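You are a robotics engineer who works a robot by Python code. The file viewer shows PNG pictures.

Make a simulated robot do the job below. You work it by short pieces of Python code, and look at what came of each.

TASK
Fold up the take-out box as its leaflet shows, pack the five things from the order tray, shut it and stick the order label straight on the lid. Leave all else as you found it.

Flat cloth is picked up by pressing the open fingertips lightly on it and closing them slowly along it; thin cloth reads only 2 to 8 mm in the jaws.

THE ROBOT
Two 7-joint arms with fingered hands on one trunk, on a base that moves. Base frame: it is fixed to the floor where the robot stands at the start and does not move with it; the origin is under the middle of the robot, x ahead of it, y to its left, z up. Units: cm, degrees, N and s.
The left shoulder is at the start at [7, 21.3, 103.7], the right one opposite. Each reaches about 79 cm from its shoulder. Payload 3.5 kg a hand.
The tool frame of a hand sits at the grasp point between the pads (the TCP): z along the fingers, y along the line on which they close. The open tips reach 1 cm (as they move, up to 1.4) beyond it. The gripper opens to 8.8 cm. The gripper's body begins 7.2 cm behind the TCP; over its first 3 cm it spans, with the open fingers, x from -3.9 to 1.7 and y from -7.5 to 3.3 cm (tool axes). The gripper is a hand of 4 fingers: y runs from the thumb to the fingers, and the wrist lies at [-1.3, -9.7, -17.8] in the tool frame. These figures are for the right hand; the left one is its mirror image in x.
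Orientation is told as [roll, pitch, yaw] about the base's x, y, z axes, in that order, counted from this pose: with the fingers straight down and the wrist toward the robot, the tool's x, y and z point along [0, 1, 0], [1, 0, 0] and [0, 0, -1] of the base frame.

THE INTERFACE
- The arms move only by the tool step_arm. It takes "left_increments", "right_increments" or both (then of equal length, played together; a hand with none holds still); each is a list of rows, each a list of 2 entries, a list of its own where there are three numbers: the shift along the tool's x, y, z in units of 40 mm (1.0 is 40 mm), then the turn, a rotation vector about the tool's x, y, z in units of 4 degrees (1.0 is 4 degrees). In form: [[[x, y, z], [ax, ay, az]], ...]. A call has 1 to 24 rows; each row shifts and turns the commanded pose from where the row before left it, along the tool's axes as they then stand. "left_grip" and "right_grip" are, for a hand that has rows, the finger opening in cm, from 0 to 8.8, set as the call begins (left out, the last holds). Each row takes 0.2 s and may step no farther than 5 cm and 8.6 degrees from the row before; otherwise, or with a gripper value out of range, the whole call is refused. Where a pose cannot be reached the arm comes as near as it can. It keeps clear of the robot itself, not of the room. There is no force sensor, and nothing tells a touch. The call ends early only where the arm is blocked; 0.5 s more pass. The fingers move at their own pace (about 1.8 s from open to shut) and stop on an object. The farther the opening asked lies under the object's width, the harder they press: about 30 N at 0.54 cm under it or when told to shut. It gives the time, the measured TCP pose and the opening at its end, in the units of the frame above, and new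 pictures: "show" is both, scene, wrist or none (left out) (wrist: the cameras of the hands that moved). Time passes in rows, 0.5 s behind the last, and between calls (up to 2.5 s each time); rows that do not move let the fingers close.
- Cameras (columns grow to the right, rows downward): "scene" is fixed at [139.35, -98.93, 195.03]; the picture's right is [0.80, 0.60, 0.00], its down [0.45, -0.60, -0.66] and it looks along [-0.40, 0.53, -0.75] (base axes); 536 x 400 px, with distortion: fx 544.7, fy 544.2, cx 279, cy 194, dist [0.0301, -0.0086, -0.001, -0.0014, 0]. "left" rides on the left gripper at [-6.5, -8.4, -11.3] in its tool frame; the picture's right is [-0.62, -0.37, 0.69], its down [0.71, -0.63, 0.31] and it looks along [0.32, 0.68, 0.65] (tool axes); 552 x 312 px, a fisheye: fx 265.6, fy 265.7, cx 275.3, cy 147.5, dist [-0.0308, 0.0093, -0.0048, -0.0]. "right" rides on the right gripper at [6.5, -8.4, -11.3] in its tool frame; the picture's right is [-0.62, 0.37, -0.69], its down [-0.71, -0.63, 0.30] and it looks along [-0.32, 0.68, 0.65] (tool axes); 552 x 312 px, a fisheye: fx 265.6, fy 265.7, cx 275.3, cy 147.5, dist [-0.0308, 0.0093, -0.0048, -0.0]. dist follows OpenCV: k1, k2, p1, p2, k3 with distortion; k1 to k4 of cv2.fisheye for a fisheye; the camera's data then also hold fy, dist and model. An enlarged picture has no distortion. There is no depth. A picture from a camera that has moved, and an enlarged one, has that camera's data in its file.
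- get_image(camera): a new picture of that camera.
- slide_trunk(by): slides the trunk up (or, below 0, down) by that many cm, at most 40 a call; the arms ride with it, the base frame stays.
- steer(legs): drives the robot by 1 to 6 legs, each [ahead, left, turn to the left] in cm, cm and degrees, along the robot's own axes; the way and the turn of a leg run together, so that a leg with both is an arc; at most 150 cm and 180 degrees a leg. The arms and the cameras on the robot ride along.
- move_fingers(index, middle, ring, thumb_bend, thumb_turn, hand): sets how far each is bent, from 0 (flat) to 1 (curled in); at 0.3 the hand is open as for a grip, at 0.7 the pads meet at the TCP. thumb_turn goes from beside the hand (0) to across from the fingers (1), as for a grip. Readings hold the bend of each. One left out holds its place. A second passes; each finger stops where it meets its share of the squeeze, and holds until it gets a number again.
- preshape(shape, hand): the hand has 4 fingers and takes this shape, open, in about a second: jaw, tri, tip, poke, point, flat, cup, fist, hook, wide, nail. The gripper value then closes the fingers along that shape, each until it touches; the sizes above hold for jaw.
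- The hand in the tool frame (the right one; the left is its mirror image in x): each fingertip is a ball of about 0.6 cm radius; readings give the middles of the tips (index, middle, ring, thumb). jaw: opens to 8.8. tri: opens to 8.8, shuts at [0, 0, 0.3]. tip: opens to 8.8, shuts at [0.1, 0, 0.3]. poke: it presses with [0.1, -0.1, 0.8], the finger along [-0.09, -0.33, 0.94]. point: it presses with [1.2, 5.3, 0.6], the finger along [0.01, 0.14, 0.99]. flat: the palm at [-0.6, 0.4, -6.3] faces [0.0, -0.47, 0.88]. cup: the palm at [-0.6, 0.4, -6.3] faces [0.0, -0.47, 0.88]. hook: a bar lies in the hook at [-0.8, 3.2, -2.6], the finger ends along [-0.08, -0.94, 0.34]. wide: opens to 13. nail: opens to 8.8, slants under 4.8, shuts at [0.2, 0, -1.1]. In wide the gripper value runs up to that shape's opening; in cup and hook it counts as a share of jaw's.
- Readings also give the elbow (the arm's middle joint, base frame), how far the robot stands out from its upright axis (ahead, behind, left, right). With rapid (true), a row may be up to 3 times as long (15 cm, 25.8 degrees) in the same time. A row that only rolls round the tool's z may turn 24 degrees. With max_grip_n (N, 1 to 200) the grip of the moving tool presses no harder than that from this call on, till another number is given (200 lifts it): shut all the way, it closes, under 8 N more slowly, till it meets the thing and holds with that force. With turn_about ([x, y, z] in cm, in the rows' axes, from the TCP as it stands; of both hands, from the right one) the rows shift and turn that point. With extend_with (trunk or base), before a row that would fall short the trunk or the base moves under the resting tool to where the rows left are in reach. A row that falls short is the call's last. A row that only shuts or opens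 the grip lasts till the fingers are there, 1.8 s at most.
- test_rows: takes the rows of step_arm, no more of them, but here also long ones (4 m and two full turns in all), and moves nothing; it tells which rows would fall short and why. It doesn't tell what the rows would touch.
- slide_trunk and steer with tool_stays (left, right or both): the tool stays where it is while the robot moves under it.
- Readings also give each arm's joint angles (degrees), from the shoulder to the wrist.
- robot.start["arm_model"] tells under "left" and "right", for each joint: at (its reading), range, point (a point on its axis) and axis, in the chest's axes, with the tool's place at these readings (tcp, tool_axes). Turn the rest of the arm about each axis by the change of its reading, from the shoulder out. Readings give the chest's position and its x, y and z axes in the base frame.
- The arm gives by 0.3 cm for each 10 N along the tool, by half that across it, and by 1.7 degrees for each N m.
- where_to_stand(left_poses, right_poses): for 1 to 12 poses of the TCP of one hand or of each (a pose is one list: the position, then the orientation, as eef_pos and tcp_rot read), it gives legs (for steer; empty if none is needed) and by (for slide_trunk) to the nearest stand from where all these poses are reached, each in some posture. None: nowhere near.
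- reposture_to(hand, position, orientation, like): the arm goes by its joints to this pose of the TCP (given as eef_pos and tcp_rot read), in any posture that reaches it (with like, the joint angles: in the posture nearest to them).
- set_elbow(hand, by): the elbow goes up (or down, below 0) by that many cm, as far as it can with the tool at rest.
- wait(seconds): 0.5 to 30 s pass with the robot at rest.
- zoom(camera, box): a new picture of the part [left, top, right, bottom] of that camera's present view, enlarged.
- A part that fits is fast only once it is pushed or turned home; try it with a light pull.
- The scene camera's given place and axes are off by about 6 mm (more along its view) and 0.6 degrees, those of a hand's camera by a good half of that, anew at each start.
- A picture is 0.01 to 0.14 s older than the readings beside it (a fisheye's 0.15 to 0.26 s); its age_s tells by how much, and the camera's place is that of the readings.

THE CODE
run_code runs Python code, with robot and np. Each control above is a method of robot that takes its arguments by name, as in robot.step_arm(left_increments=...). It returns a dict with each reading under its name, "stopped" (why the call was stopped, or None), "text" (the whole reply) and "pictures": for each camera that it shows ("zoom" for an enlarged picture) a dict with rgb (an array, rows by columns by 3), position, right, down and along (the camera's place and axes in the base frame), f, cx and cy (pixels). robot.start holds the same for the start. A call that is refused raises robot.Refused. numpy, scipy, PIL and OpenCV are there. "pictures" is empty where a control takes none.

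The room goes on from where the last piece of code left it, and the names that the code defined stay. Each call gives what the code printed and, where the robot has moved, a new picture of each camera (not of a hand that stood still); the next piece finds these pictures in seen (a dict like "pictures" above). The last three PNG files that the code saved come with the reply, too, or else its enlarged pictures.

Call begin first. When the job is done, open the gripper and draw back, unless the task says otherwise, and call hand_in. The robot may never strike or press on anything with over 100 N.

Request:
begin()

```text
The code runs in /workdir/runs/start0.
time_s: 0.0
left_eef_pos: [44.09, 25.17, 94.92]
left_tcp_rot: [0.2, 0.1, 0.0]
left_opening: 8.78
left_shape: jaw
left_bend: [0.3, 0.3, 0.3, 0.3, 0.97]
left_fingertips: [[-0.48, 4.9, 0.26], [0.93, 5.06, 0.29], [2.33, 5.02, 0.04], [-0.03, -5.05, 0.1]]
left_joint angles: [169.7, -11.6, -24.3, 132.0, -25.4, -4.7, -6.9]
left_elbow: [14.8, 16.41, 131.91]
right_eef_pos: [42.75, -49.0, 98.07]
right_tcp_rot: [0.1, 0.1, 0.0]
right_opening: 8.77
right_shape: jaw
right_bend: [0.3, 0.3, 0.3, 0.3, 0.97]
right_fingertips: [[0.52, 4.9, 0.26], [-0.87, 4.95, 0.37], [-2.26, 5.0, -0.02], [0.06, -4.98, 0.13]]
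right_joint angles: [146.9, 9.1, -72.2, 98.3, -66.4, -16.5, -17.7]
right_elbow: [23.5, -28.58, 127.29]
trunk travel left (down, up): [-60.0, 24.0]
robot x, y, heading: [-0.01, -0.12, -0.0]
stands out: [50.5, 26.5, 30.6, 54.9]
chest position: [0.22, -0.11, 103.66]
chest axes: [[1.0, 0.0, -0.0023], [0.0, 1.0, 0.0009], [0.0023, -0.0009, 1.0]]
at 0 s; pictures: scene, right, left
```

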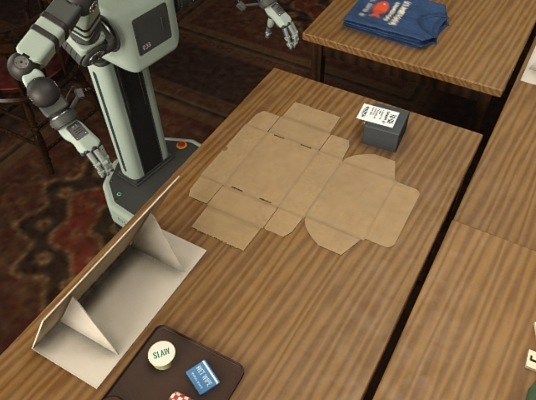

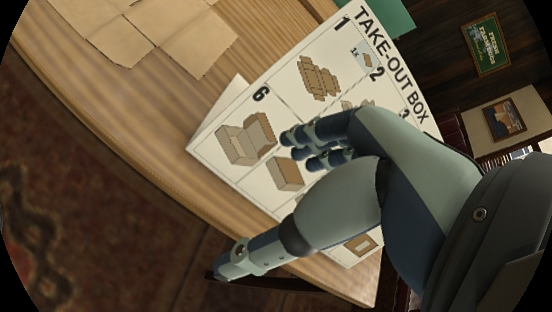

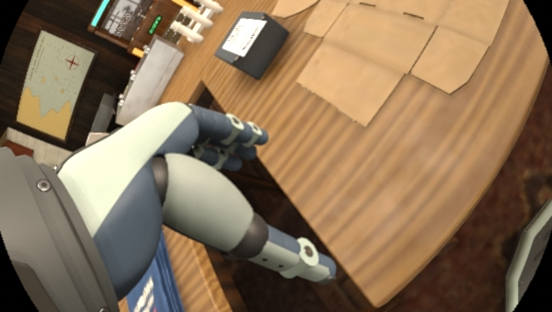

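```python
import json
s=robot.start
for k,v in s.items():
    if k not in('pictures','text'): print(k, v)
for c,p in s['pictures'].items():
    print(c,{k:(v if k!='rgb' else v.shape) for k,v in p.items()})
r=robot.zoom(camera='scene',box=[170,80,440,280])
print({k:(v if k!='rgb' else v.shape) for k,v in r['pictures']['zoom'].items()})
print(r['text'])
r=robot.zoom(camera='scene',box=[60,280,280,400])
r=robot.zoom(camera='right',box=[180,0,440,200])
```

```text
stopped None
time_s 0.0
left_eef_pos [44.09, 25.17, 94.92]
left_tcp_rot [0.2, 0.1, 0.0]
left_opening 8.78
left_shape jaw
left_bend [0.3, 0.3, 0.3, 0.3, 0.97]
left_fingertips [[-0.48, 4.9, 0.26], [0.93, 5.06, 0.29], [2.33, 5.02, 0.04], [-0.03, -5.05, 0.1]]
left_joint angles [169.7, -11.6, -24.3, 132.0, -25.4, -4.7, -6.9]
left_elbow [14.8, 16.41, 131.91]
right_eef_pos [42.75, -49.0, 98.07]
right_tcp_rot [0.1, 0.1, 0.0]
right_opening 8.77
right_shape jaw
right_bend [0.3, 0.3, 0.3, 0.3, 0.97]
right_fingertips [[0.52, 4.9, 0.26], [-0.87, 4.95, 0.37], [-2.26, 5.0, -0.02], [0.06, -4.98, 0.13]]
right_joint angles [146.9, 9.1, -72.2, 98.3, -66.4, -16.5, -17.7]
right_elbow [23.5, -28.58, 127.29]
trunk travel left (down, up) [-60.0, 24.0]
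robot x, y, heading [-0.01, -0.12, -0.0]
stands out [50.5, 26.5, 30.6, 54.9]
chest position [0.22, -0.11, 103.66]
chest axes [[1.0, 0.0, -0.0023], [0.0, 1.0, 0.0009], [0.0023, -0.0009, 1.0]]
arm_model {'left': {'at': [169.72, -11.64, -24.31, 132.0, -25.39, -4.7, -6.91], 'range': [[-66.0, 170.0], [-23.0, 147.0], [-147.0, 147.0], [2.0, 144.0], [-84.0, 84.0], [-115.0, 115.0], [-172.0, 172.0]], 'point': [[6.76, 14.63, 0.02], [6.76, 21.38, 0.01], [8.29, 19.61, 8.55], [14.49, 16.62, 28.24], [29.08, 26.59, 14.55], [33.9, 26.65, 9.17], [37.23, 26.65, 4.79]], 'axis': [[0.0, -1.0, 0.0009], [-0.9843, 0.0002, 0.1762], [-0.1726, 0.2008, -0.9643], [-0.3728, 0.8929, 0.2527], [0.7384, 0.1205, 0.6635], [0.0958, -0.9927, 0.0737], [-0.6048, 0.0007, 0.7963]], 'slides': [False, False, False, False, False, False, False], 'tcp': [43.66, 25.38, -8.57], 'tool_axes': [[-0.0001, 1.0, -0.0009], [1.0, 0.0001, 0.0038], [0.0038, -0.0009, -1.0]]}, 'right': {'at': [146.92, 9.13, -72.21, 98.26, -66.45, -16.46, -17.72], 'range': [[-66.0, 170.0], [-23.0, 147.0], [-147.0, 147.0], [2.0, 144.0], [-84.0, 84.0], [-115.0, 115.0], [-172.0, 172.0]], 'point': [[6.76, -14.45, 0.04], [6.76, -21.19, 0.05], [11.51, -22.59, 7.39], [23.1, -28.57, 23.66], [26.83, -49.54, 16.87], [32.57, -50.16, 12.52], [35.9, -50.17, 8.14]], 'axis': [[0.0, -1.0, 0.0009], [0.8392, -0.0005, -0.5438], [0.5369, -0.1579, 0.8287], [0.8254, 0.3013, -0.4774], [-0.5564, 0.2913, -0.7782], [-0.2424, -0.9527, -0.1834], [0.6046, -0.0005, -0.7965]], 'slides': [False, False, False, False, False, False, False], 'tcp': [42.32, -48.92, -5.22], 'tool_axes': [[0.0, 1.0, -0.0007], [1.0, 0.0, 0.0035], [0.0035, -0.0007, -1.0]]}}
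scene {'position': array([139.35, -98.93, 195.03]), 'right': array([0.7977, 0.603 , 0.    ]), 'down': array([ 0.4512, -0.5968, -0.6635]), 'along': array([-0.4001,  0.5293, -0.7482]), 'f': 544.7, 'cx': 279.0, 'cy': 194.0, 'fy': 544.2, 'dist': array([ 0.0301, -0.0086, -0.001 , -0.0014,  0.    ]), 'model': 'radial', 'age_s': 0.02, 'rgb': (400, 536, 3)}
right {'position': array([ 34.46, -42.6 , 109.39]), 'right': array([ 0.3691, -0.6209,  0.6916]), 'down': array([-0.631 , -0.7137, -0.3041]), 'along': array([ 0.6824, -0.324 , -0.6552]), 'f': 265.6, 'cx': 275.3, 'cy': 147.5, 'fy': 265.7, 'dist': array([-0.0308,  0.0093, -0.0048, -0.    ]), 'model': 'fisheye', 'age_s': 0.226, 'rgb': (312, 552, 3)}
left {'position': array([ 35.68,  18.64, 106.19]), 'right': array([-0.369 , -0.6197, -0.6927]), 'down': array([-0.6292,  0.7152, -0.3046]), 'along': array([ 0.684 ,  0.3234, -0.6538]), 'f': 265.6, 'cx': 275.3, 'cy': 147.5, 'fy': 265.7, 'dist': array([-0.0308,  0.0093, -0.0048, -0.    ]), 'model': 'fisheye', 'age_s': 0.247, 'rgb': (312, 552, 3)}
{'position': array([139.35, -98.93, 195.03]), 'right': array([0.7977, 0.603 , 0.    ]), 'down': array([ 0.4512, -0.5968, -0.6635]), 'along': array([-0.4001,  0.5293, -0.7482]), 'f': 1077.7, 'cx': 216.4, 'cy': 225.2, 'age_s': 0.02, 'rgb': (396, 536, 3)}
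1.98 times; it has an f, cx and cy of its own
at 0 s; pictures: 002_zoom.png, 003_zoom.png, 004_zoom.png
```

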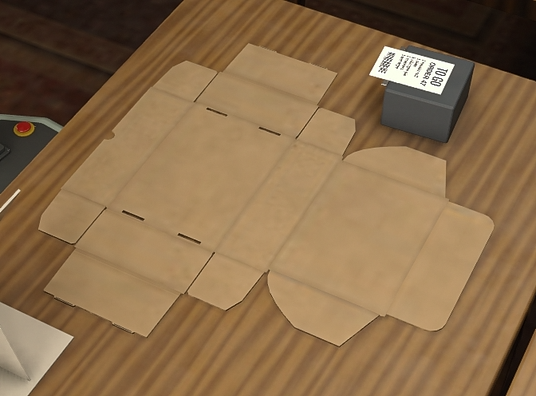

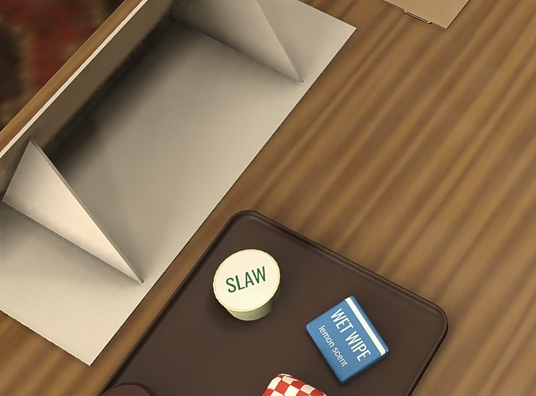

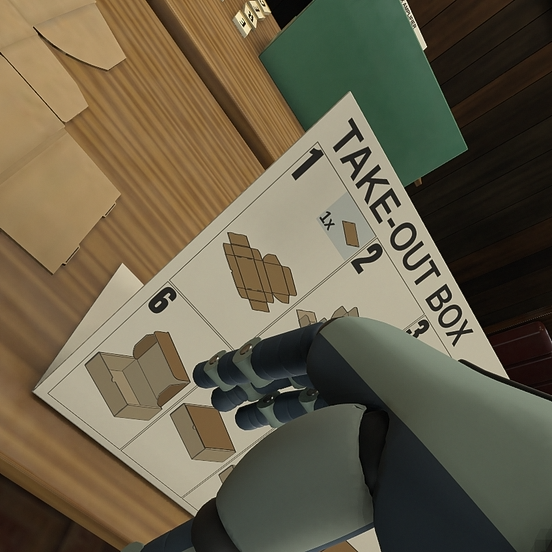

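```python
src = r'''
import numpy as np, cv2
from scipy.spatial.transform import Rotation as Rot
from PIL import Image
R0=np.array([[0,1,0],[1,0,0],[0,0,-1.]]).T
def rpy2R(rpy): return Rot.from_euler('xyz',rpy,degrees=True).as_matrix()@R0
def R2rpy(R): return Rot.from_matrix(R@R0.T).as_euler('xyz',degrees=True)
def unit(v): v=np.array(v,float); return v/np.linalg.norm(v)
def rotv(ax,deg): return Rot.from_rotvec(unit(ax)*np.radians(deg)).as_matrix()
def Ryz(y,z):
    z=unit(z); y=np.array(y,float); y=unit(y-z*(y@z)); return np.array([np.cross(y,z),y,z]).T
def camR(p): return np.array([p['right'],p['down'],p['along']],float)
def KD(p):
    K=np.array([[p['f'],0,p['cx']],[0,p.get('fy',p['f']),p['cy']],[0,0,1.]])
    return K,np.array(p.get('dist',np.zeros(5)),float),p.get('model','none')
def ray(p,uv):
    K,D,m=KD(p); uv=np.array(uv,float).reshape(-1,1,2)
    if m=='fisheye': n=cv2.fisheye.undistortPoints(uv,K,D[:4]).reshape(-1,2)
    else: n=cv2.undistortPoints(uv,K,D).reshape(-1,2)
    d=np.c_[n,np.ones(len(n))]@camR(p)
    return d/np.linalg.norm(d,axis=1,keepdims=True)
def onz(p,uv,z):
    d=ray(p,uv); o=np.array(p['position'],float)
    return np.squeeze(o+d*((z-o[2])/d[:,2:3]))
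def onplane(p,uv,p0,n):
    d=ray(p,uv); o=np.array(p['position'],float); n=np.array(n,float)
    return np.squeeze(o+d*(((np.array(p0)-o)@n)/(d@n))[:,None])
def proj(p,P):
    K,D,m=KD(p); P=np.array(P,float).reshape(-1,3); c=(P-np.array(p['position']))@camR(p).T
    if m=='fisheye':
        r=np.hypot(c[:,0],c[:,1])+1e-12; t=np.arctan2(r,c[:,2]); td=t*(1+D[0]*t**2+D[1]*t**4+D[2]*t**6+D[3]*t**8)
        x=c[:,0]/r*td; y=c[:,1]/r*td; bad=t>1.5
    else:
        x=c[:,0]/c[:,2]; y=c[:,1]/c[:,2]; r2=x*x+y*y; k=1+D[0]*r2+D[1]*r2*r2
        x,y=x*k+2*D[2]*x*y+D[3]*(r2+2*x*x), y*k+D[2]*(r2+2*y*y)+2*D[3]*x*y; bad=c[:,2]<=0
    uv=np.c_[K[0,0]*x+K[0,2],K[1,1]*y+K[1,2]]; uv[bad]=-1e4
    return uv
def tri(obs):
    A=np.zeros((3,3));b=np.zeros(3);L=[]
    for p,uv in obs:
        d=ray(p,uv)[0];o=np.array(p['position']);M=np.eye(3)-np.outer(d,d);A+=M;b+=M@o;L.append((M,o))
    X=np.linalg.solve(A,b); return X,[round(float(np.linalg.norm(M@(X-o))),2) for M,o in L]
def save(img,name): Image.fromarray(np.ascontiguousarray(img)).save(name if name.endswith('.png') else name+'.png')
def ortho(p,z,x0,x1,y0,y1,s=15,grid=5):
    xs=np.arange(x1,x0,-1/s); ys=np.arange(y1,y0,-1/s); Y,X=np.meshgrid(ys,xs)
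    uv=proj(p,np.c_[X.ravel(),Y.ravel(),np.full(X.size,z)]).astype(np.float32).reshape(X.shape+(2,))
    im=cv2.remap(np.ascontiguousarray(p['rgb']),uv[...,0],uv[...,1],cv2.INTER_CUBIC)
    if grid:
        for x in np.arange(np.ceil(x0/grid)*grid,x1,grid):
            r=int(round((x1-x)*s)); cv2.line(im,(0,r),(8,r),(0,255,255),1); cv2.putText(im,'%g'%x,(9,r+4),0,.4,(0,255,255),1)
            for y in np.arange(np.ceil(y0/grid)*grid,y1,grid):
                cv2.drawMarker(im,(int(round((y1-y)*s)),r),(0,255,255),cv2.MARKER_CROSS,5,1)
        for y in np.arange(np.ceil(y0/grid)*grid,y1,grid):
            c=int(round((y1-y)*s)); cv2.line(im,(c,0),(c,8),(0,255,255),1); cv2.putText(im,'%g'%y,(c-10,20),0,.4,(0,255,255),1)
    return im
def virt(p,target=None,f=400,W=800,H=600,up=(0,0,1)):
    o=np.array(p['position'],float); a=unit(np.array(target)-o) if target is not None else unit(p['along'])
    r=unit(np.cross(a,up)); d=np.cross(a,r)
    U,V=np.meshgrid(np.arange(W),np.arange(H))
    P=o+(a+((U.ravel()-W/2)/f)[:,None]*r+((V.ravel()-H/2)/f)[:,None]*d)*10
    uv=proj(p,P).astype(np.float32).reshape(H,W,2)
    im=cv2.remap(np.ascontiguousarray(p['rgb']),uv[...,0],uv[...,1],cv2.INTER_CUBIC)
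    return dict(rgb=im,position=o,right=r,down=d,along=a,f=f,cx=W/2,cy=H/2)
'''
open('h1.py','w').write(src); exec(src)
S0=robot.start['pictures']
# triangulate blank corners between scene and wrist cams
print(tri([(S0['scene'],(245,250)),(S0['right'],(238,38))]))
print(tri([(S0['scene'],(194,226)),(S0['right'],(197,80))]))
print(tri([(S0['scene'],(295,102)),(S0['left'],(365,126))]))
print(tri([(S0['scene'],(339,116)),(S0['left'],(297,84))]))
print(tri([(S0['scene'],(275,68)),(S0['left'],(378,307))]))
print(tri([(S0['scene'],(179,177)),(S0['right'],(362,-5))]))
save(ortho(S0['scene'],75,20,130,-110,40,s=7,grid=10),'o.png')
```

```text
(array([ 81.2497457 , -37.62426749,  77.4370905 ]), [0.6, 0.6])
(array([ 64.79449527, -39.58232217,  77.20278467]), [0.53, 0.53])
(array([55.73560883, 20.28014409, 77.65130021]), [0.27, 0.27])
(array([71.73763259, 23.0581186 , 77.84944302]), [0.15, 0.15])
(array([36.99649711, 33.17844223, 75.82569281]), [0.6, 0.6])
(array([ 69.66037674, -44.63746401, 104.51331934]), [0.11, 0.11])
at 0 s; pictures: o.png
```

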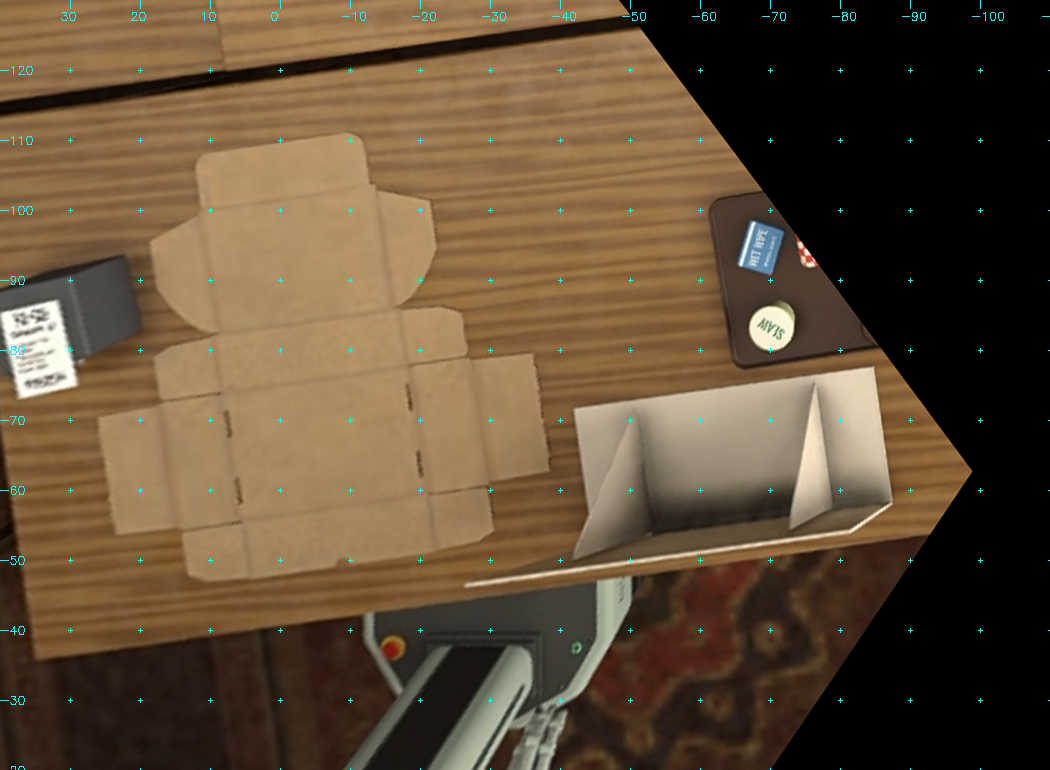

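```python
src2 = r'''
ST=dict(robot.start) if 'ST' not in globals() else ST
CMD={} if 'CMD' not in globals() else CMD
def upd(r):
    for k,v in r.items():
        if k not in('pictures','text'): ST[k]=v
    return r
def pose(h): return np.array(ST[h+'_eef_pos'],float), rpy2R(ST[h+'_tcp_rot'])
def sync(h=None):
    for hh in ([h] if h else ['left','right']): CMD[hh]=pose(hh)
def cmd(h):
    if h not in CMD: sync(h)
    return CMD[h]
def nrows(p0,R0_,p1,R1,v,w):
    return int(max(1,np.ceil(np.linalg.norm(p1-p0)/v-1e-6),np.ceil(np.degrees(Rot.from_matrix(R0_.T@R1).magnitude())/w-1e-6)))
def interp(p0,Ra,p1,Rb,n):
    rv=Rot.from_matrix(Ra.T@Rb).as_rotvec()
    return [(p0+(p1-p0)*i/n, Ra@Rot.from_rotvec(rv*i/n).as_matrix()) for i in range(1,n+1)]
def torows(p,R,poses):
    rows=[]
    for q,Q in poses:
        rows.append([list(map(float,R.T@(q-p)/4)), list(map(float,np.degrees(Rot.from_matrix(R.T@Q).as_rotvec())/4))]); p,R=q,Q
    return rows
def fill(h,wps):
    p,R=cmd(h); out=[]
    for w in wps:
        if isinstance(w,tuple) and len(w)==2 and (w[0] is None or np.size(w[0])==3): q,Q=w
        else: q,Q=w,None
        p=p if q is None else np.array(q,float); R=R if Q is None else (rpy2R(Q) if np.size(Q)==3 else np.array(Q)); out.append((p,R))
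    return out
def dense(h,wps,v=4,w=8):
    p,R=cmd(h); out=[]
    for q,Q in fill(h,wps):
        out+=interp(p,R,q,Q,nrows(p,R,q,Q,v,w)); p,R=q,Q
    return out
def err(h):
    p,R=pose(h); q,Q=cmd(h)
    return np.round(p-q,2), np.round(np.degrees(Rot.from_matrix(R@Q.T).as_rotvec()),1)
def rep(h):
    e=err(h); print(h,'pos',ST[h+'_eef_pos'],'rot',ST[h+'_tcp_rot'],'open',ST[h+'_opening'],'err',e[0],e[1],'J',np.round(ST[h+'_joint angles']).astype(int).tolist(),'t',ST['time_s'])
def play(P,grips={},quiet=False,**kw):
    n=max(len(v) for v in P.values())
    for h in P: P[h]=list(P[h])+[P[h][-1]]*(n-len(P[h]))
    r=None
    for i in range(0,n,24):
        a=dict(kw)
        for h in P:
            a[h+'_increments']=torows(*cmd(h),P[h][i:i+24])
            if grips.get(h) is not None and i==0: a[h+'_grip']=grips[h]
        r=upd(robot.step_arm(**a))
        for h in P: CMD[h]=P[h][i:i+24][-1]
        if r['stopped']:
            print('STOPPED',r['stopped']); 
            for h in P: rep(h); sync(h)
            raise RuntimeError('stopped: '+str(r['stopped']))
    if not quiet:
        for h in P: rep(h)
    return r
def path(h,wps,v=4,w=8,grip=None,**kw): return play({h:dense(h,wps,v,w)},{h:grip},**kw)
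def go(h,p=None,R=None,**kw): return path(h,[(p,R)],**kw)
def rel(h,d,**kw): return go(h,cmd(h)[0]+np.array(d,float),**kw)
def grip(h,g,**kw): return play({h:[cmd(h)]},{h:g},**kw)
def test(h,wps):
    r=robot.test_rows(**{h+'_increments':torows(*cmd(h),fill(h,wps))}); print(r['text']); return r
def img(c): return robot.get_image(camera=c)['pictures'][c]
def zoom(c,box): return robot.zoom(camera=c,box=[int(b) for b in box])['pictures']['zoom']
'''
open('h2.py','w').write(src2); exec(src2)
np.set_printoptions(precision=2,suppress=True,linewidth=160)
test('right',[([30,-55,104],[0,-15,0])])
r=go('right',[30,-55,104],[0,-15,0])
print(r['text'])
```

```text
every row is in reach
right fingertips at the last pose, as now bent (base frame): [[34.7, -54.5, 105.2], [34.8, -55.9, 105.2], [34.7, -57.3, 105.5], [25.1, -55.0, 102.8]]
right pos [29.77, -55.03, 104.52] rot [0.1, -14.9, -0.1] open 8.77 err [-0.23 -0.03  0.52] [ 0.1  0.1 -0.1] J [169, 20, -93, 101, -78, -24, -34] t 2.0
time_s: 2.0
left_eef_pos: [44.08, 25.18, 94.93]
left_tcp_rot: [0.2, 0.1, 0.0]
left_opening: 8.78
left_shape: jaw
left_bend: [0.3, 0.3, 0.3, 0.3, 0.97]
left_fingertips: [[-0.48, 4.9, 0.26], [0.93, 5.06, 0.29], [2.33, 5.02, 0.04], [-0.03, -5.05, 0.1]]
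left_joint angles: [169.6, -11.6, -24.3, 131.8, -25.3, -4.8, -6.9]
left_elbow: [15.11, 16.48, 132.13]
right_eef_pos: [29.77, -55.03, 104.52]
right_tcp_rot: [0.1, -14.9, -0.1]
right_opening: 8.77
right_shape: jaw
right_bend: [0.3, 0.3, 0.3, 0.3, 0.97]
right_fingertips: [[0.52, 4.9, 0.26], [-0.87, 4.95, 0.37], [-2.26, 5.0, -0.02], [0.06, -4.98, 0.13]]
right_joint angles: [169.4, 20.0, -92.9, 101.0, -77.8, -23.7, -34.2]
right_elbow: [11.95, -34.24, 130.09]
right joints allow a turn about the tool's z of: [290.0, -10.0]
trunk travel left (down, up): [-60.0, 24.0]
robot x, y, heading: [-0.01, -0.12, -0.0]
stands out: [50.5, 26.5, 30.6, 61.3]
chest position: [0.2, -0.08, 103.62]
chest axes: [[1.0, -0.0001, -0.0016], [0.0001, 1.0, 0.0011], [0.0016, -0.0011, 1.0]]
at 2 s; pictures: scene, right
```

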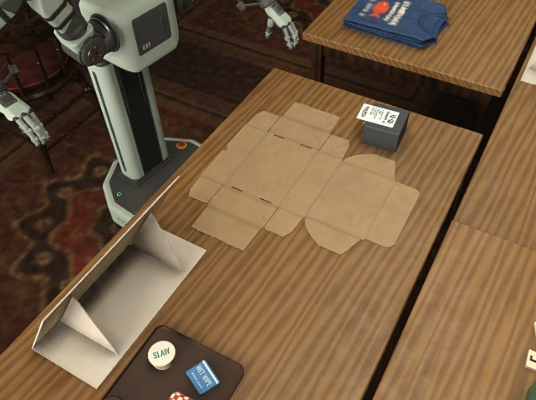

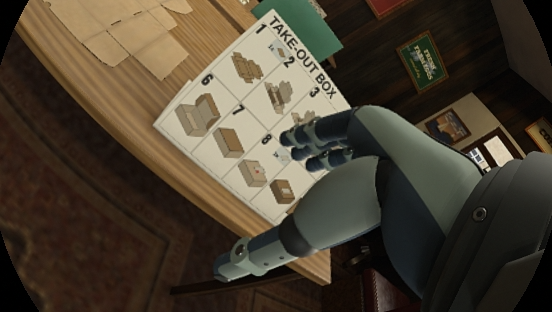

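```python
test('right',[([36,-72,100],[0,-10,-25])])
r=go('right',[36,-72,100],[0,-10,-25])
p=img('right')
```

```text
every row is in reach
right fingertips at the last pose, as now bent (base frame): [[40.5, -73.6, 100.9], [40.0, -74.9, 100.8], [39.4, -76.2, 101.1], [31.5, -69.9, 99.2]]
right pos [35.84, -71.73, 99.87] rot [0.0, -10.4, -25.0] open 8.77 err [-0.16  0.27 -0.13] [-0.2 -0.4 -0. ] J [156, 40, -80, 64, -57, -19, -6] t 4.1
at 4 s; pictures: scene, right
```

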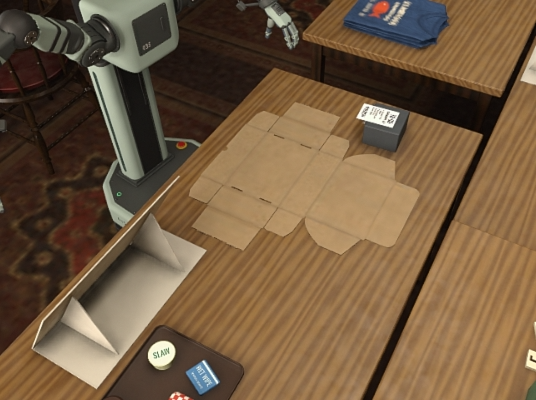

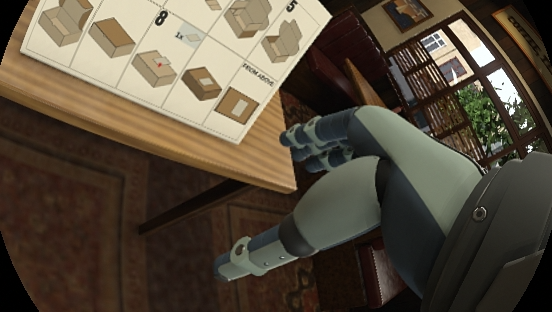

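```python
r=go('right',[39,-72,102],[0,-28,-18])
p=img('right')
z=zoom('right',[40,0,360,240])
```

```text
right pos [38.97, -71.89, 102.16] rot [0.2, -28.0, -18.0] open 8.77 err [-0.03  0.11  0.16] [ 0.2 -0.1  0.1] J [159, 44, -80, 65, -64, -3, -14] t 5.2
at 5 s; pictures: scene, right, 014_zoom.png
```

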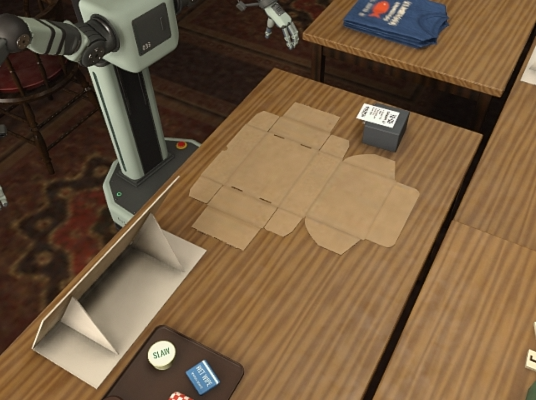

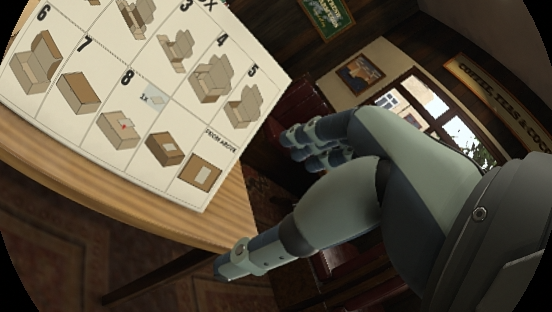

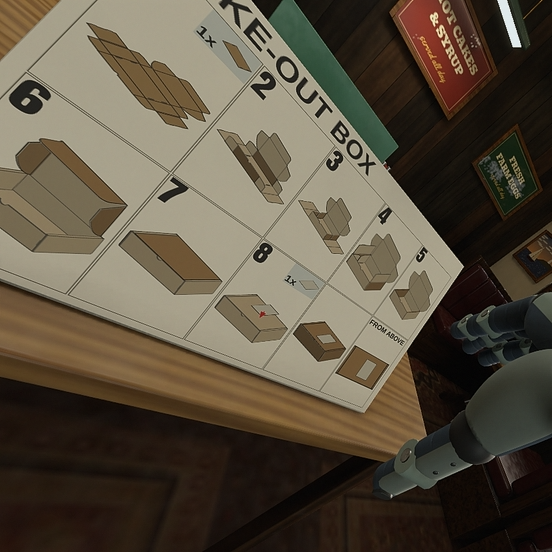

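```python
pA=seen['right']
r=go('right',[39,-66,103],[0,-28,-2])
p=img('right')
print({k:v for k,v in z.items() if k!='rgb'})
v=virt(p,[62,-66,92],f=500,W=900,H=650); save(v['rgb'],'v.png')
```

```text
right pos [38.9, -66.21, 103.19] rot [-0.1, -28.1, -2.0] open 8.77 err [-0.1  -0.21  0.19] [-0.1 -0.1 -0. ] J [161, 46, -81, 62, -79, -9, -18] t 6.6
{'position': array([ 28.92, -61.73, 108.14]), 'right': array([-0.19, -0.59,  0.78]), 'down': array([-0.61, -0.55, -0.57]), 'along': array([ 0.77, -0.59, -0.26]), 'f': 282.0, 'cx': 445.6, 'cy': 339.2, 'age_s': 0.216}
at 7 s; pictures: scene, right, v.png
```

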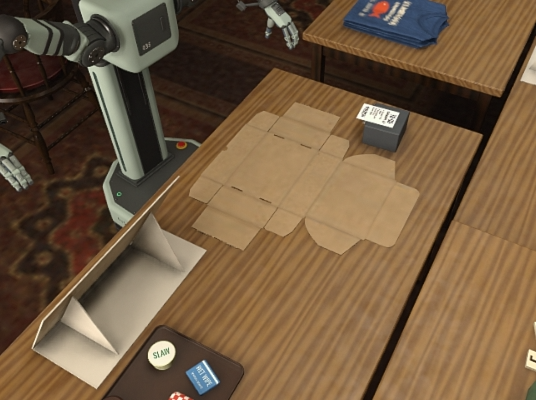

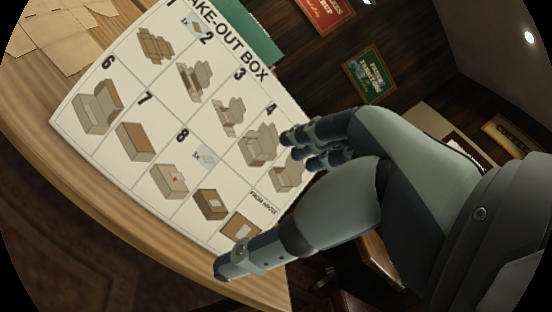

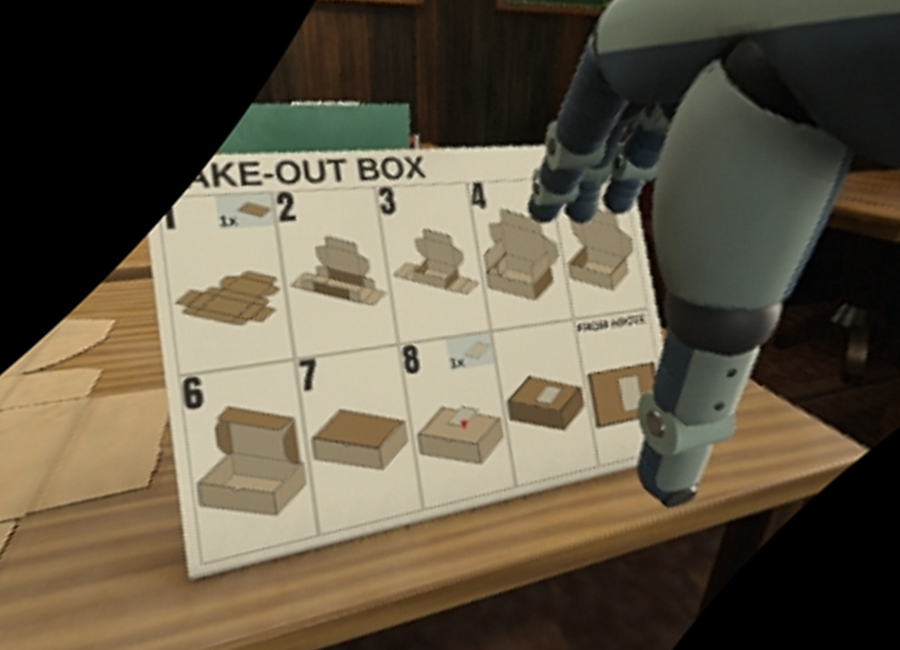

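```python
def look(c,P,half,W=520,H=520,up=(0,0,1),p=None):
    """upright enlargement round world point P, half = half size in px of the camera"""
    p=p or img(c); uv=proj(p,P)[0]
    Hh,Ww=p['rgb'].shape[:2]
    b=[max(0,uv[0]-half),max(0,uv[1]-half),min(Ww,uv[0]+half),min(Hh,uv[1]+half)]
    z=zoom(c,b)
    return virt(z,P,f=p['f']*W/2/half*1.15,W=W,H=H,up=up)
def at(v,uv,d=35): return v['position']+ray(v,uv)[0]*d
ims=[look('right',at(v,uv),36,p=p)['rgb'] for uv in [(228,295),(338,270),(435,262),(520,255),(252,455),(358,435),(460,432),(545,400)]]
save(np.vstack([np.hstack(ims[0:2]),np.hstack(ims[2:4])]),'a.png')
save(np.vstack([np.hstack(ims[4:6]),np.hstack(ims[6:8])]),'b.png')
r=go('right',[40,-76,101],[0,-28,-10])
p=img('right'); v2=virt(p,[62,-72,92],f=500,W=900,H=650); save(v2['rgb'],'v.png')
```

```text
right pos [40.08, -76.01, 101.2] rot [0.1, -27.8, -9.9] open 8.77 err [ 0.08 -0.01  0.2 ] [0.1 0.2 0.1] J [158, 71, -47, 23, -58, -40, -15] t 7.9
at 8 s; pictures: scene, right, a.png, b.png, v.png
```

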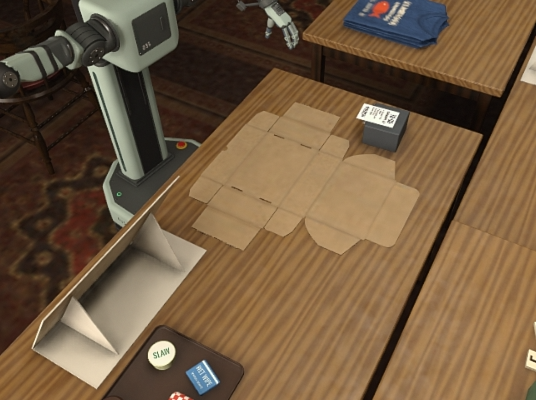

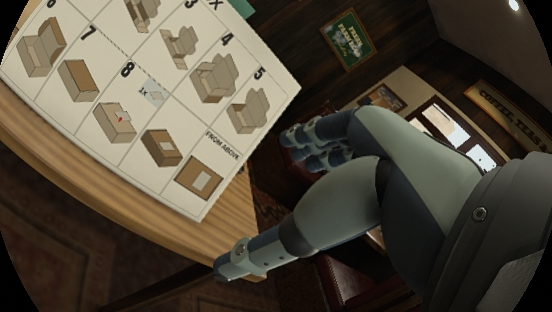

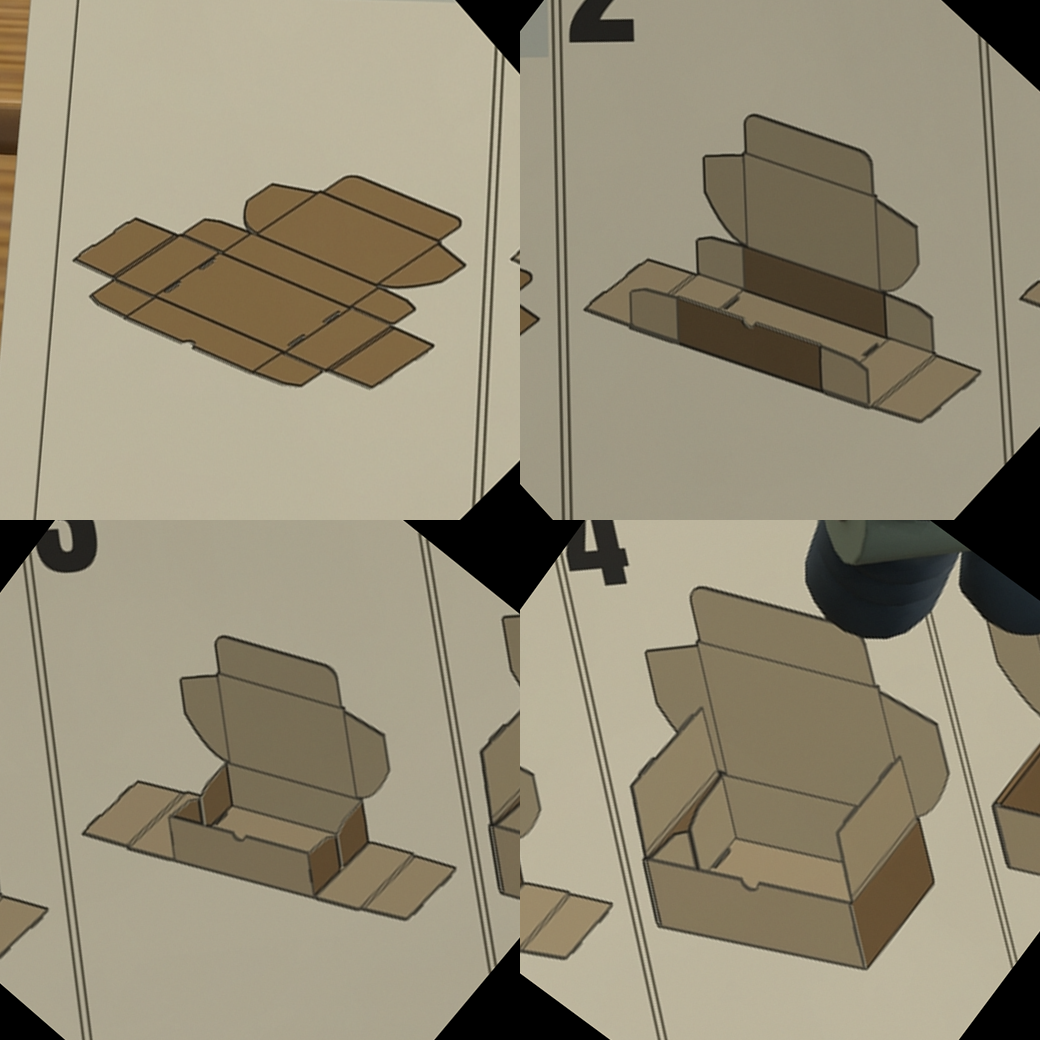

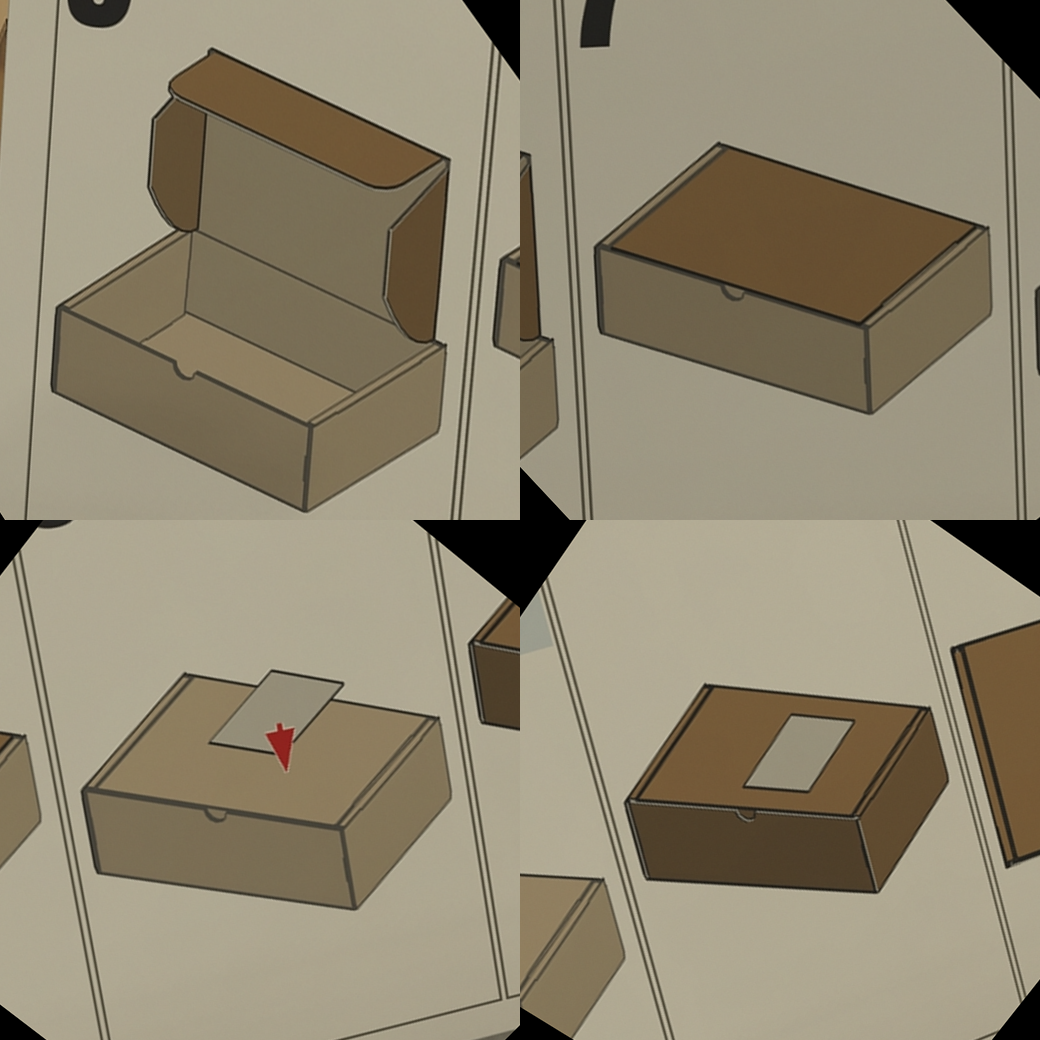

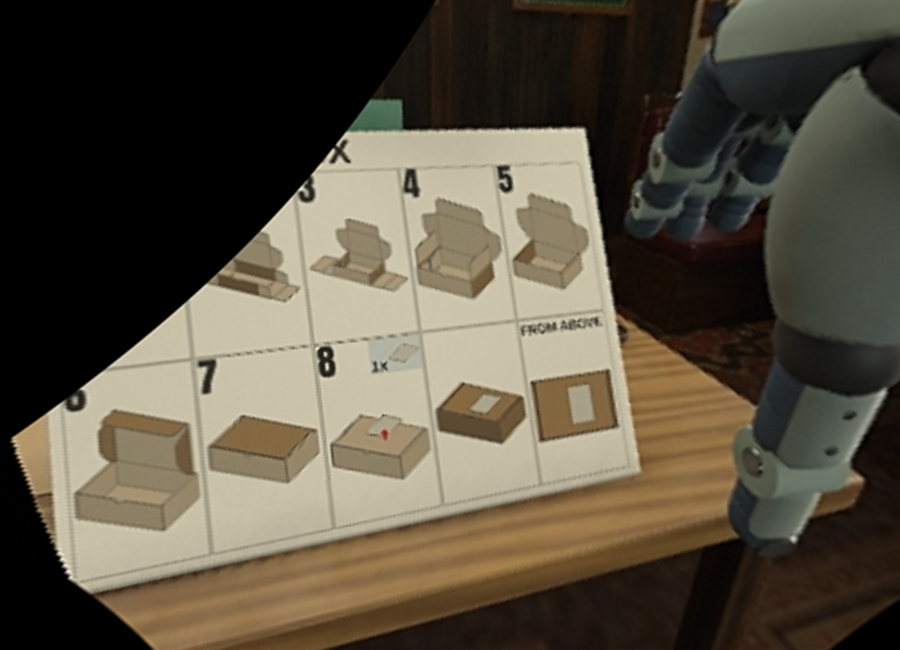

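```python
L5=look('right',at(v2,(550,245)),36,p=p); LA=look('right',at(v2,(575,402)),36,p=p)
save(np.hstack([L5['rgb'],LA['rgb']]),'a.png')
sc=img('scene')
save(np.hstack([look('scene',[72,21,86],34,p=sc)['rgb'],look('scene',[66,-18,77.5],34,p=sc)['rgb']]),'b.png')
```

```text
at 8 s; pictures: a.png, b.png
```

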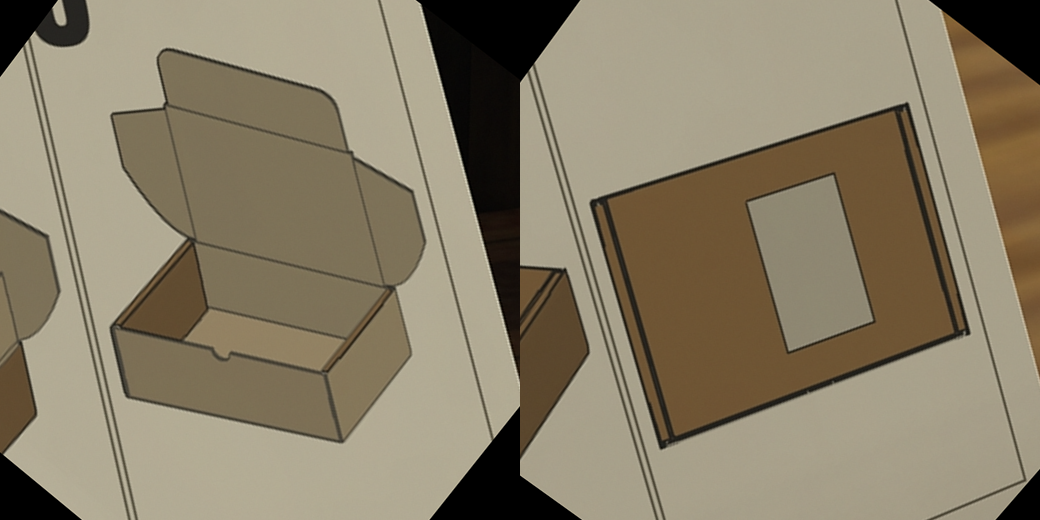

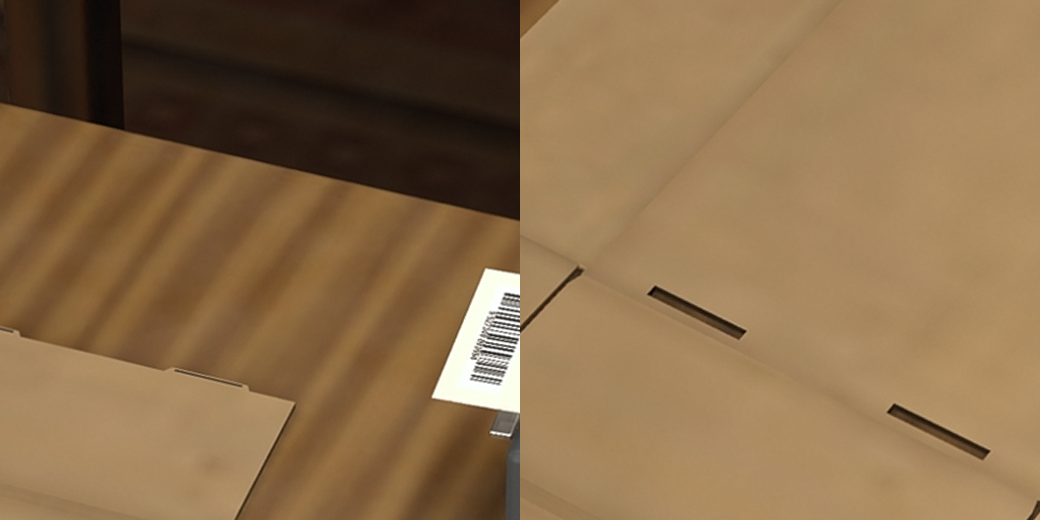

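```python
H=cv2.getPerspectiveTransform(np.float32([(591,203),(906,104),(969,333),(662,447)]),np.float32([(0,1),(1,1),(1,0),(0,0)]))
print(cv2.perspectiveTransform(np.float32([[(747,202),(834,174),(875,321),(788,353)]]),H).round(3).tolist())
path('right',[([36,-60,104],[0,-15,0]),([40,-30,100],[0,-10,10])])
r=upd(robot.slide_trunk(by=12)); sync(); rep('left'); rep('right')
play({'right':dense('right',[([56,-32,100],[0,-10,30])]),'left':dense('left',[([54,20,100],[0,-10,-25])])})
```

```text
[[[0.4390000104904175, 0.8159999847412109], [0.718999981880188, 0.8149999976158142], [0.718999981880188, 0.18400000035762787], [0.43299999833106995, 0.18199999630451202]]]
right pos [40.03, -29.96, 100.46] rot [-0.1, -10.3, 9.9] open 8.77 err [0.03 0.04 0.46] [-0.  -0.3 -0.1] J [160, -19, -67, 136, -71, -8, -30] t 12.0
left pos [44.14, 25.31, 106.74] rot [0.1, 0.1, 0.0] open 8.78 err [0. 0. 0.] [0. 0. 0.] J [170, -12, -24, 132, -25, -5, -7] t 14.1
right pos [40.02, -30.12, 112.34] rot [0.0, -10.3, 9.9] open 8.77 err [0. 0. 0.] [0. 0. 0.] J [160, -19, -67, 136, -71, -8, -30] t 14.1
right pos [55.92, -32.02, 99.96] rot [0.0, -9.7, 30.0] open 8.77 err [-0.08 -0.02 -0.04] [-0.1  0.3  0. ] J [131, 6, -44, 93, -65, 1, -31] t 16.4
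left pos [53.99, 19.91, 100.02] rot [-0.1, -10.2, -24.9] open 8.79 err [-0.01 -0.09  0.02] [-0.2 -0.1  0.1] J [146, 1, -18, 115, -36, 10, -29] t 16.4
at 16 s; pictures: scene, right, left
```

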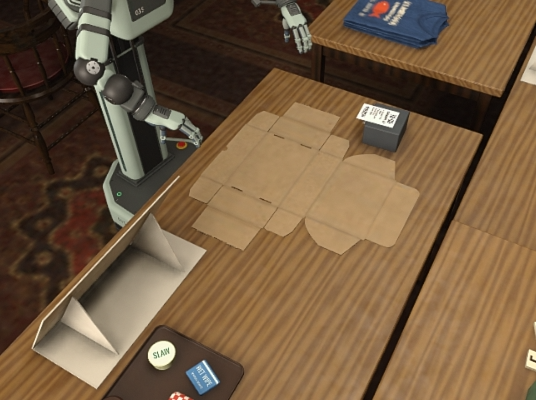

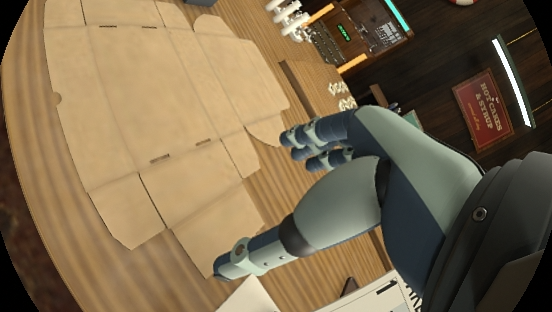

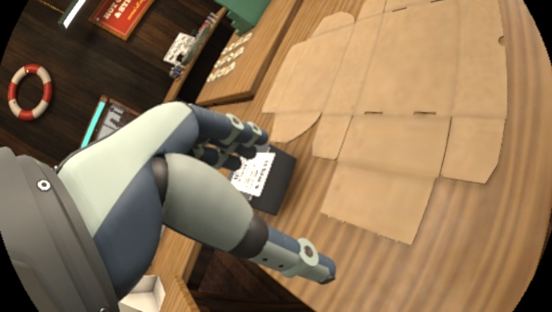

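```python
pR=seen['right'];pL=seen['left'];pS=seen['scene']
zS=zoom('scene',[180,90,430,265]); zR=zoom('right',[40,0,300,280]); zL=zoom('left',[260,0,520,260])
for n,p in (('a',zS),('b',zR),('c',zL)):
    save(ortho(p,77.5,45,116,-45,30,s=13,grid=5),n)
```

```text
at 16 s; pictures: a.png, b.png, c.png
```

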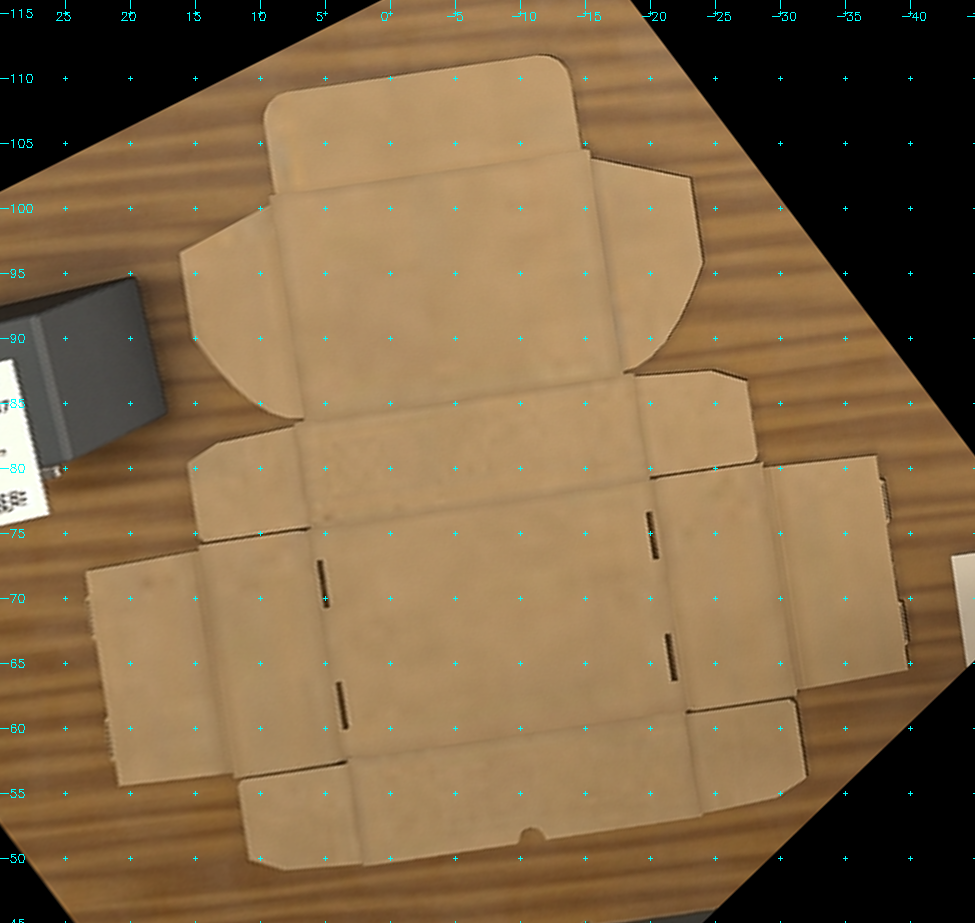

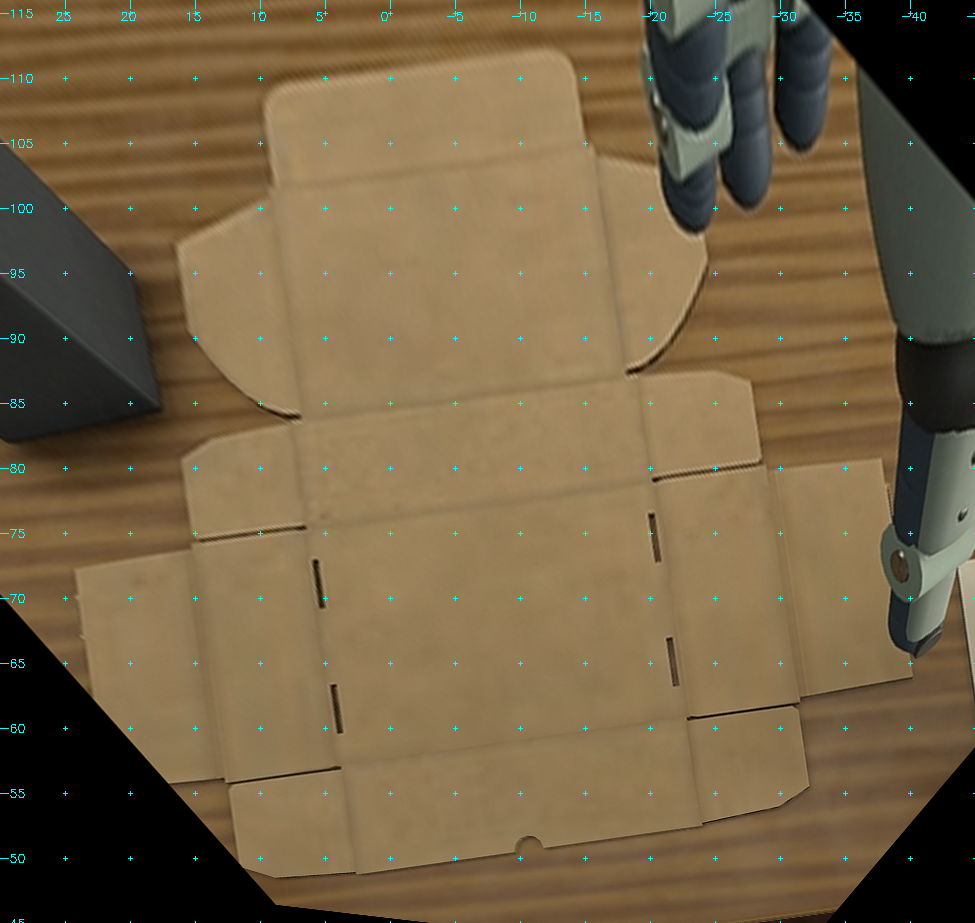

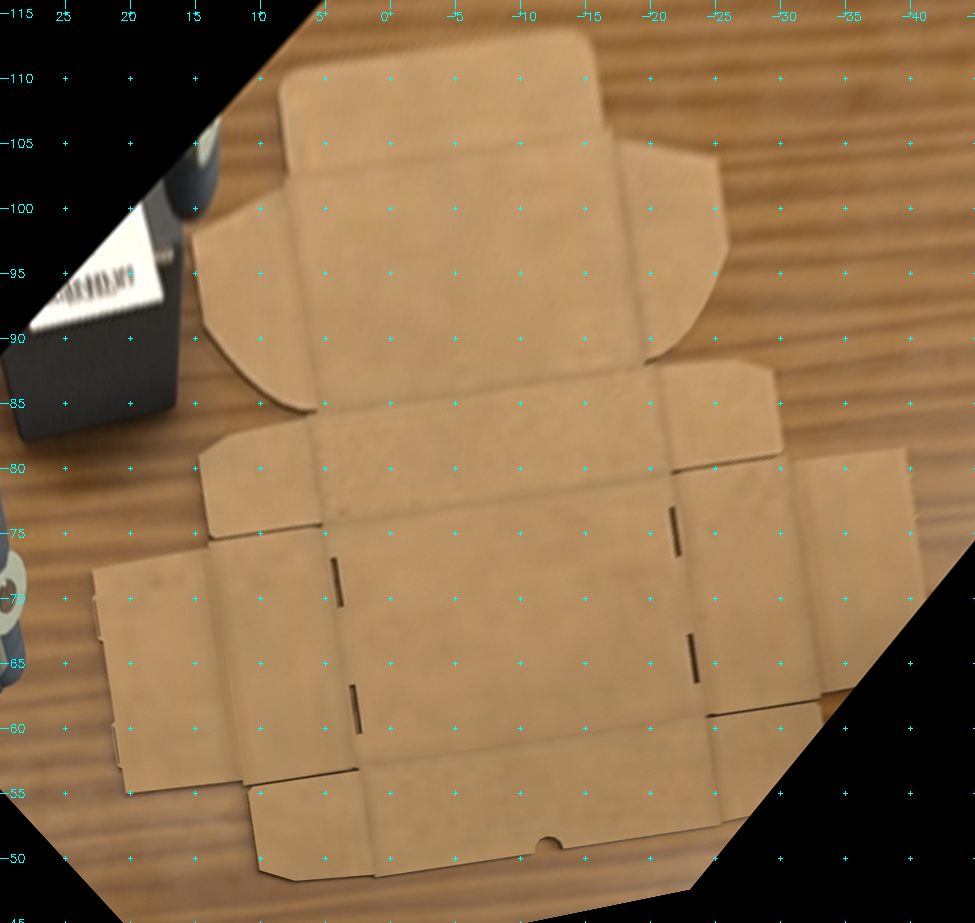

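```python
ims=[look('right',P,25,p=pR)['rgb'] for P in [(52,-11,78),(55,-30,78),(87,-20,78),(64,-22,78)]]
save(np.vstack([np.hstack(ims[0:2]),np.hstack(ims[2:4])]),'a.png')
ims=[look('left',P,25,p=pL)['rgb'] for P in [(58,21,78),(70,22,78),(88,12,78),(50,9,78)]]
save(np.vstack([np.hstack(ims[0:2]),np.hstack(ims[2:4])]),'b.png')
ims=[look('scene',P,20,p=pS)['rgb'] for P in [(68,-40,78),(100,-23,78),(110,-12,78),(82,28,86)]]
save(np.vstack([np.hstack(ims[0:2]),np.hstack(ims[2:4])]),'c.png')
```

```text
at 16 s; pictures: a.png, b.png, c.png
```

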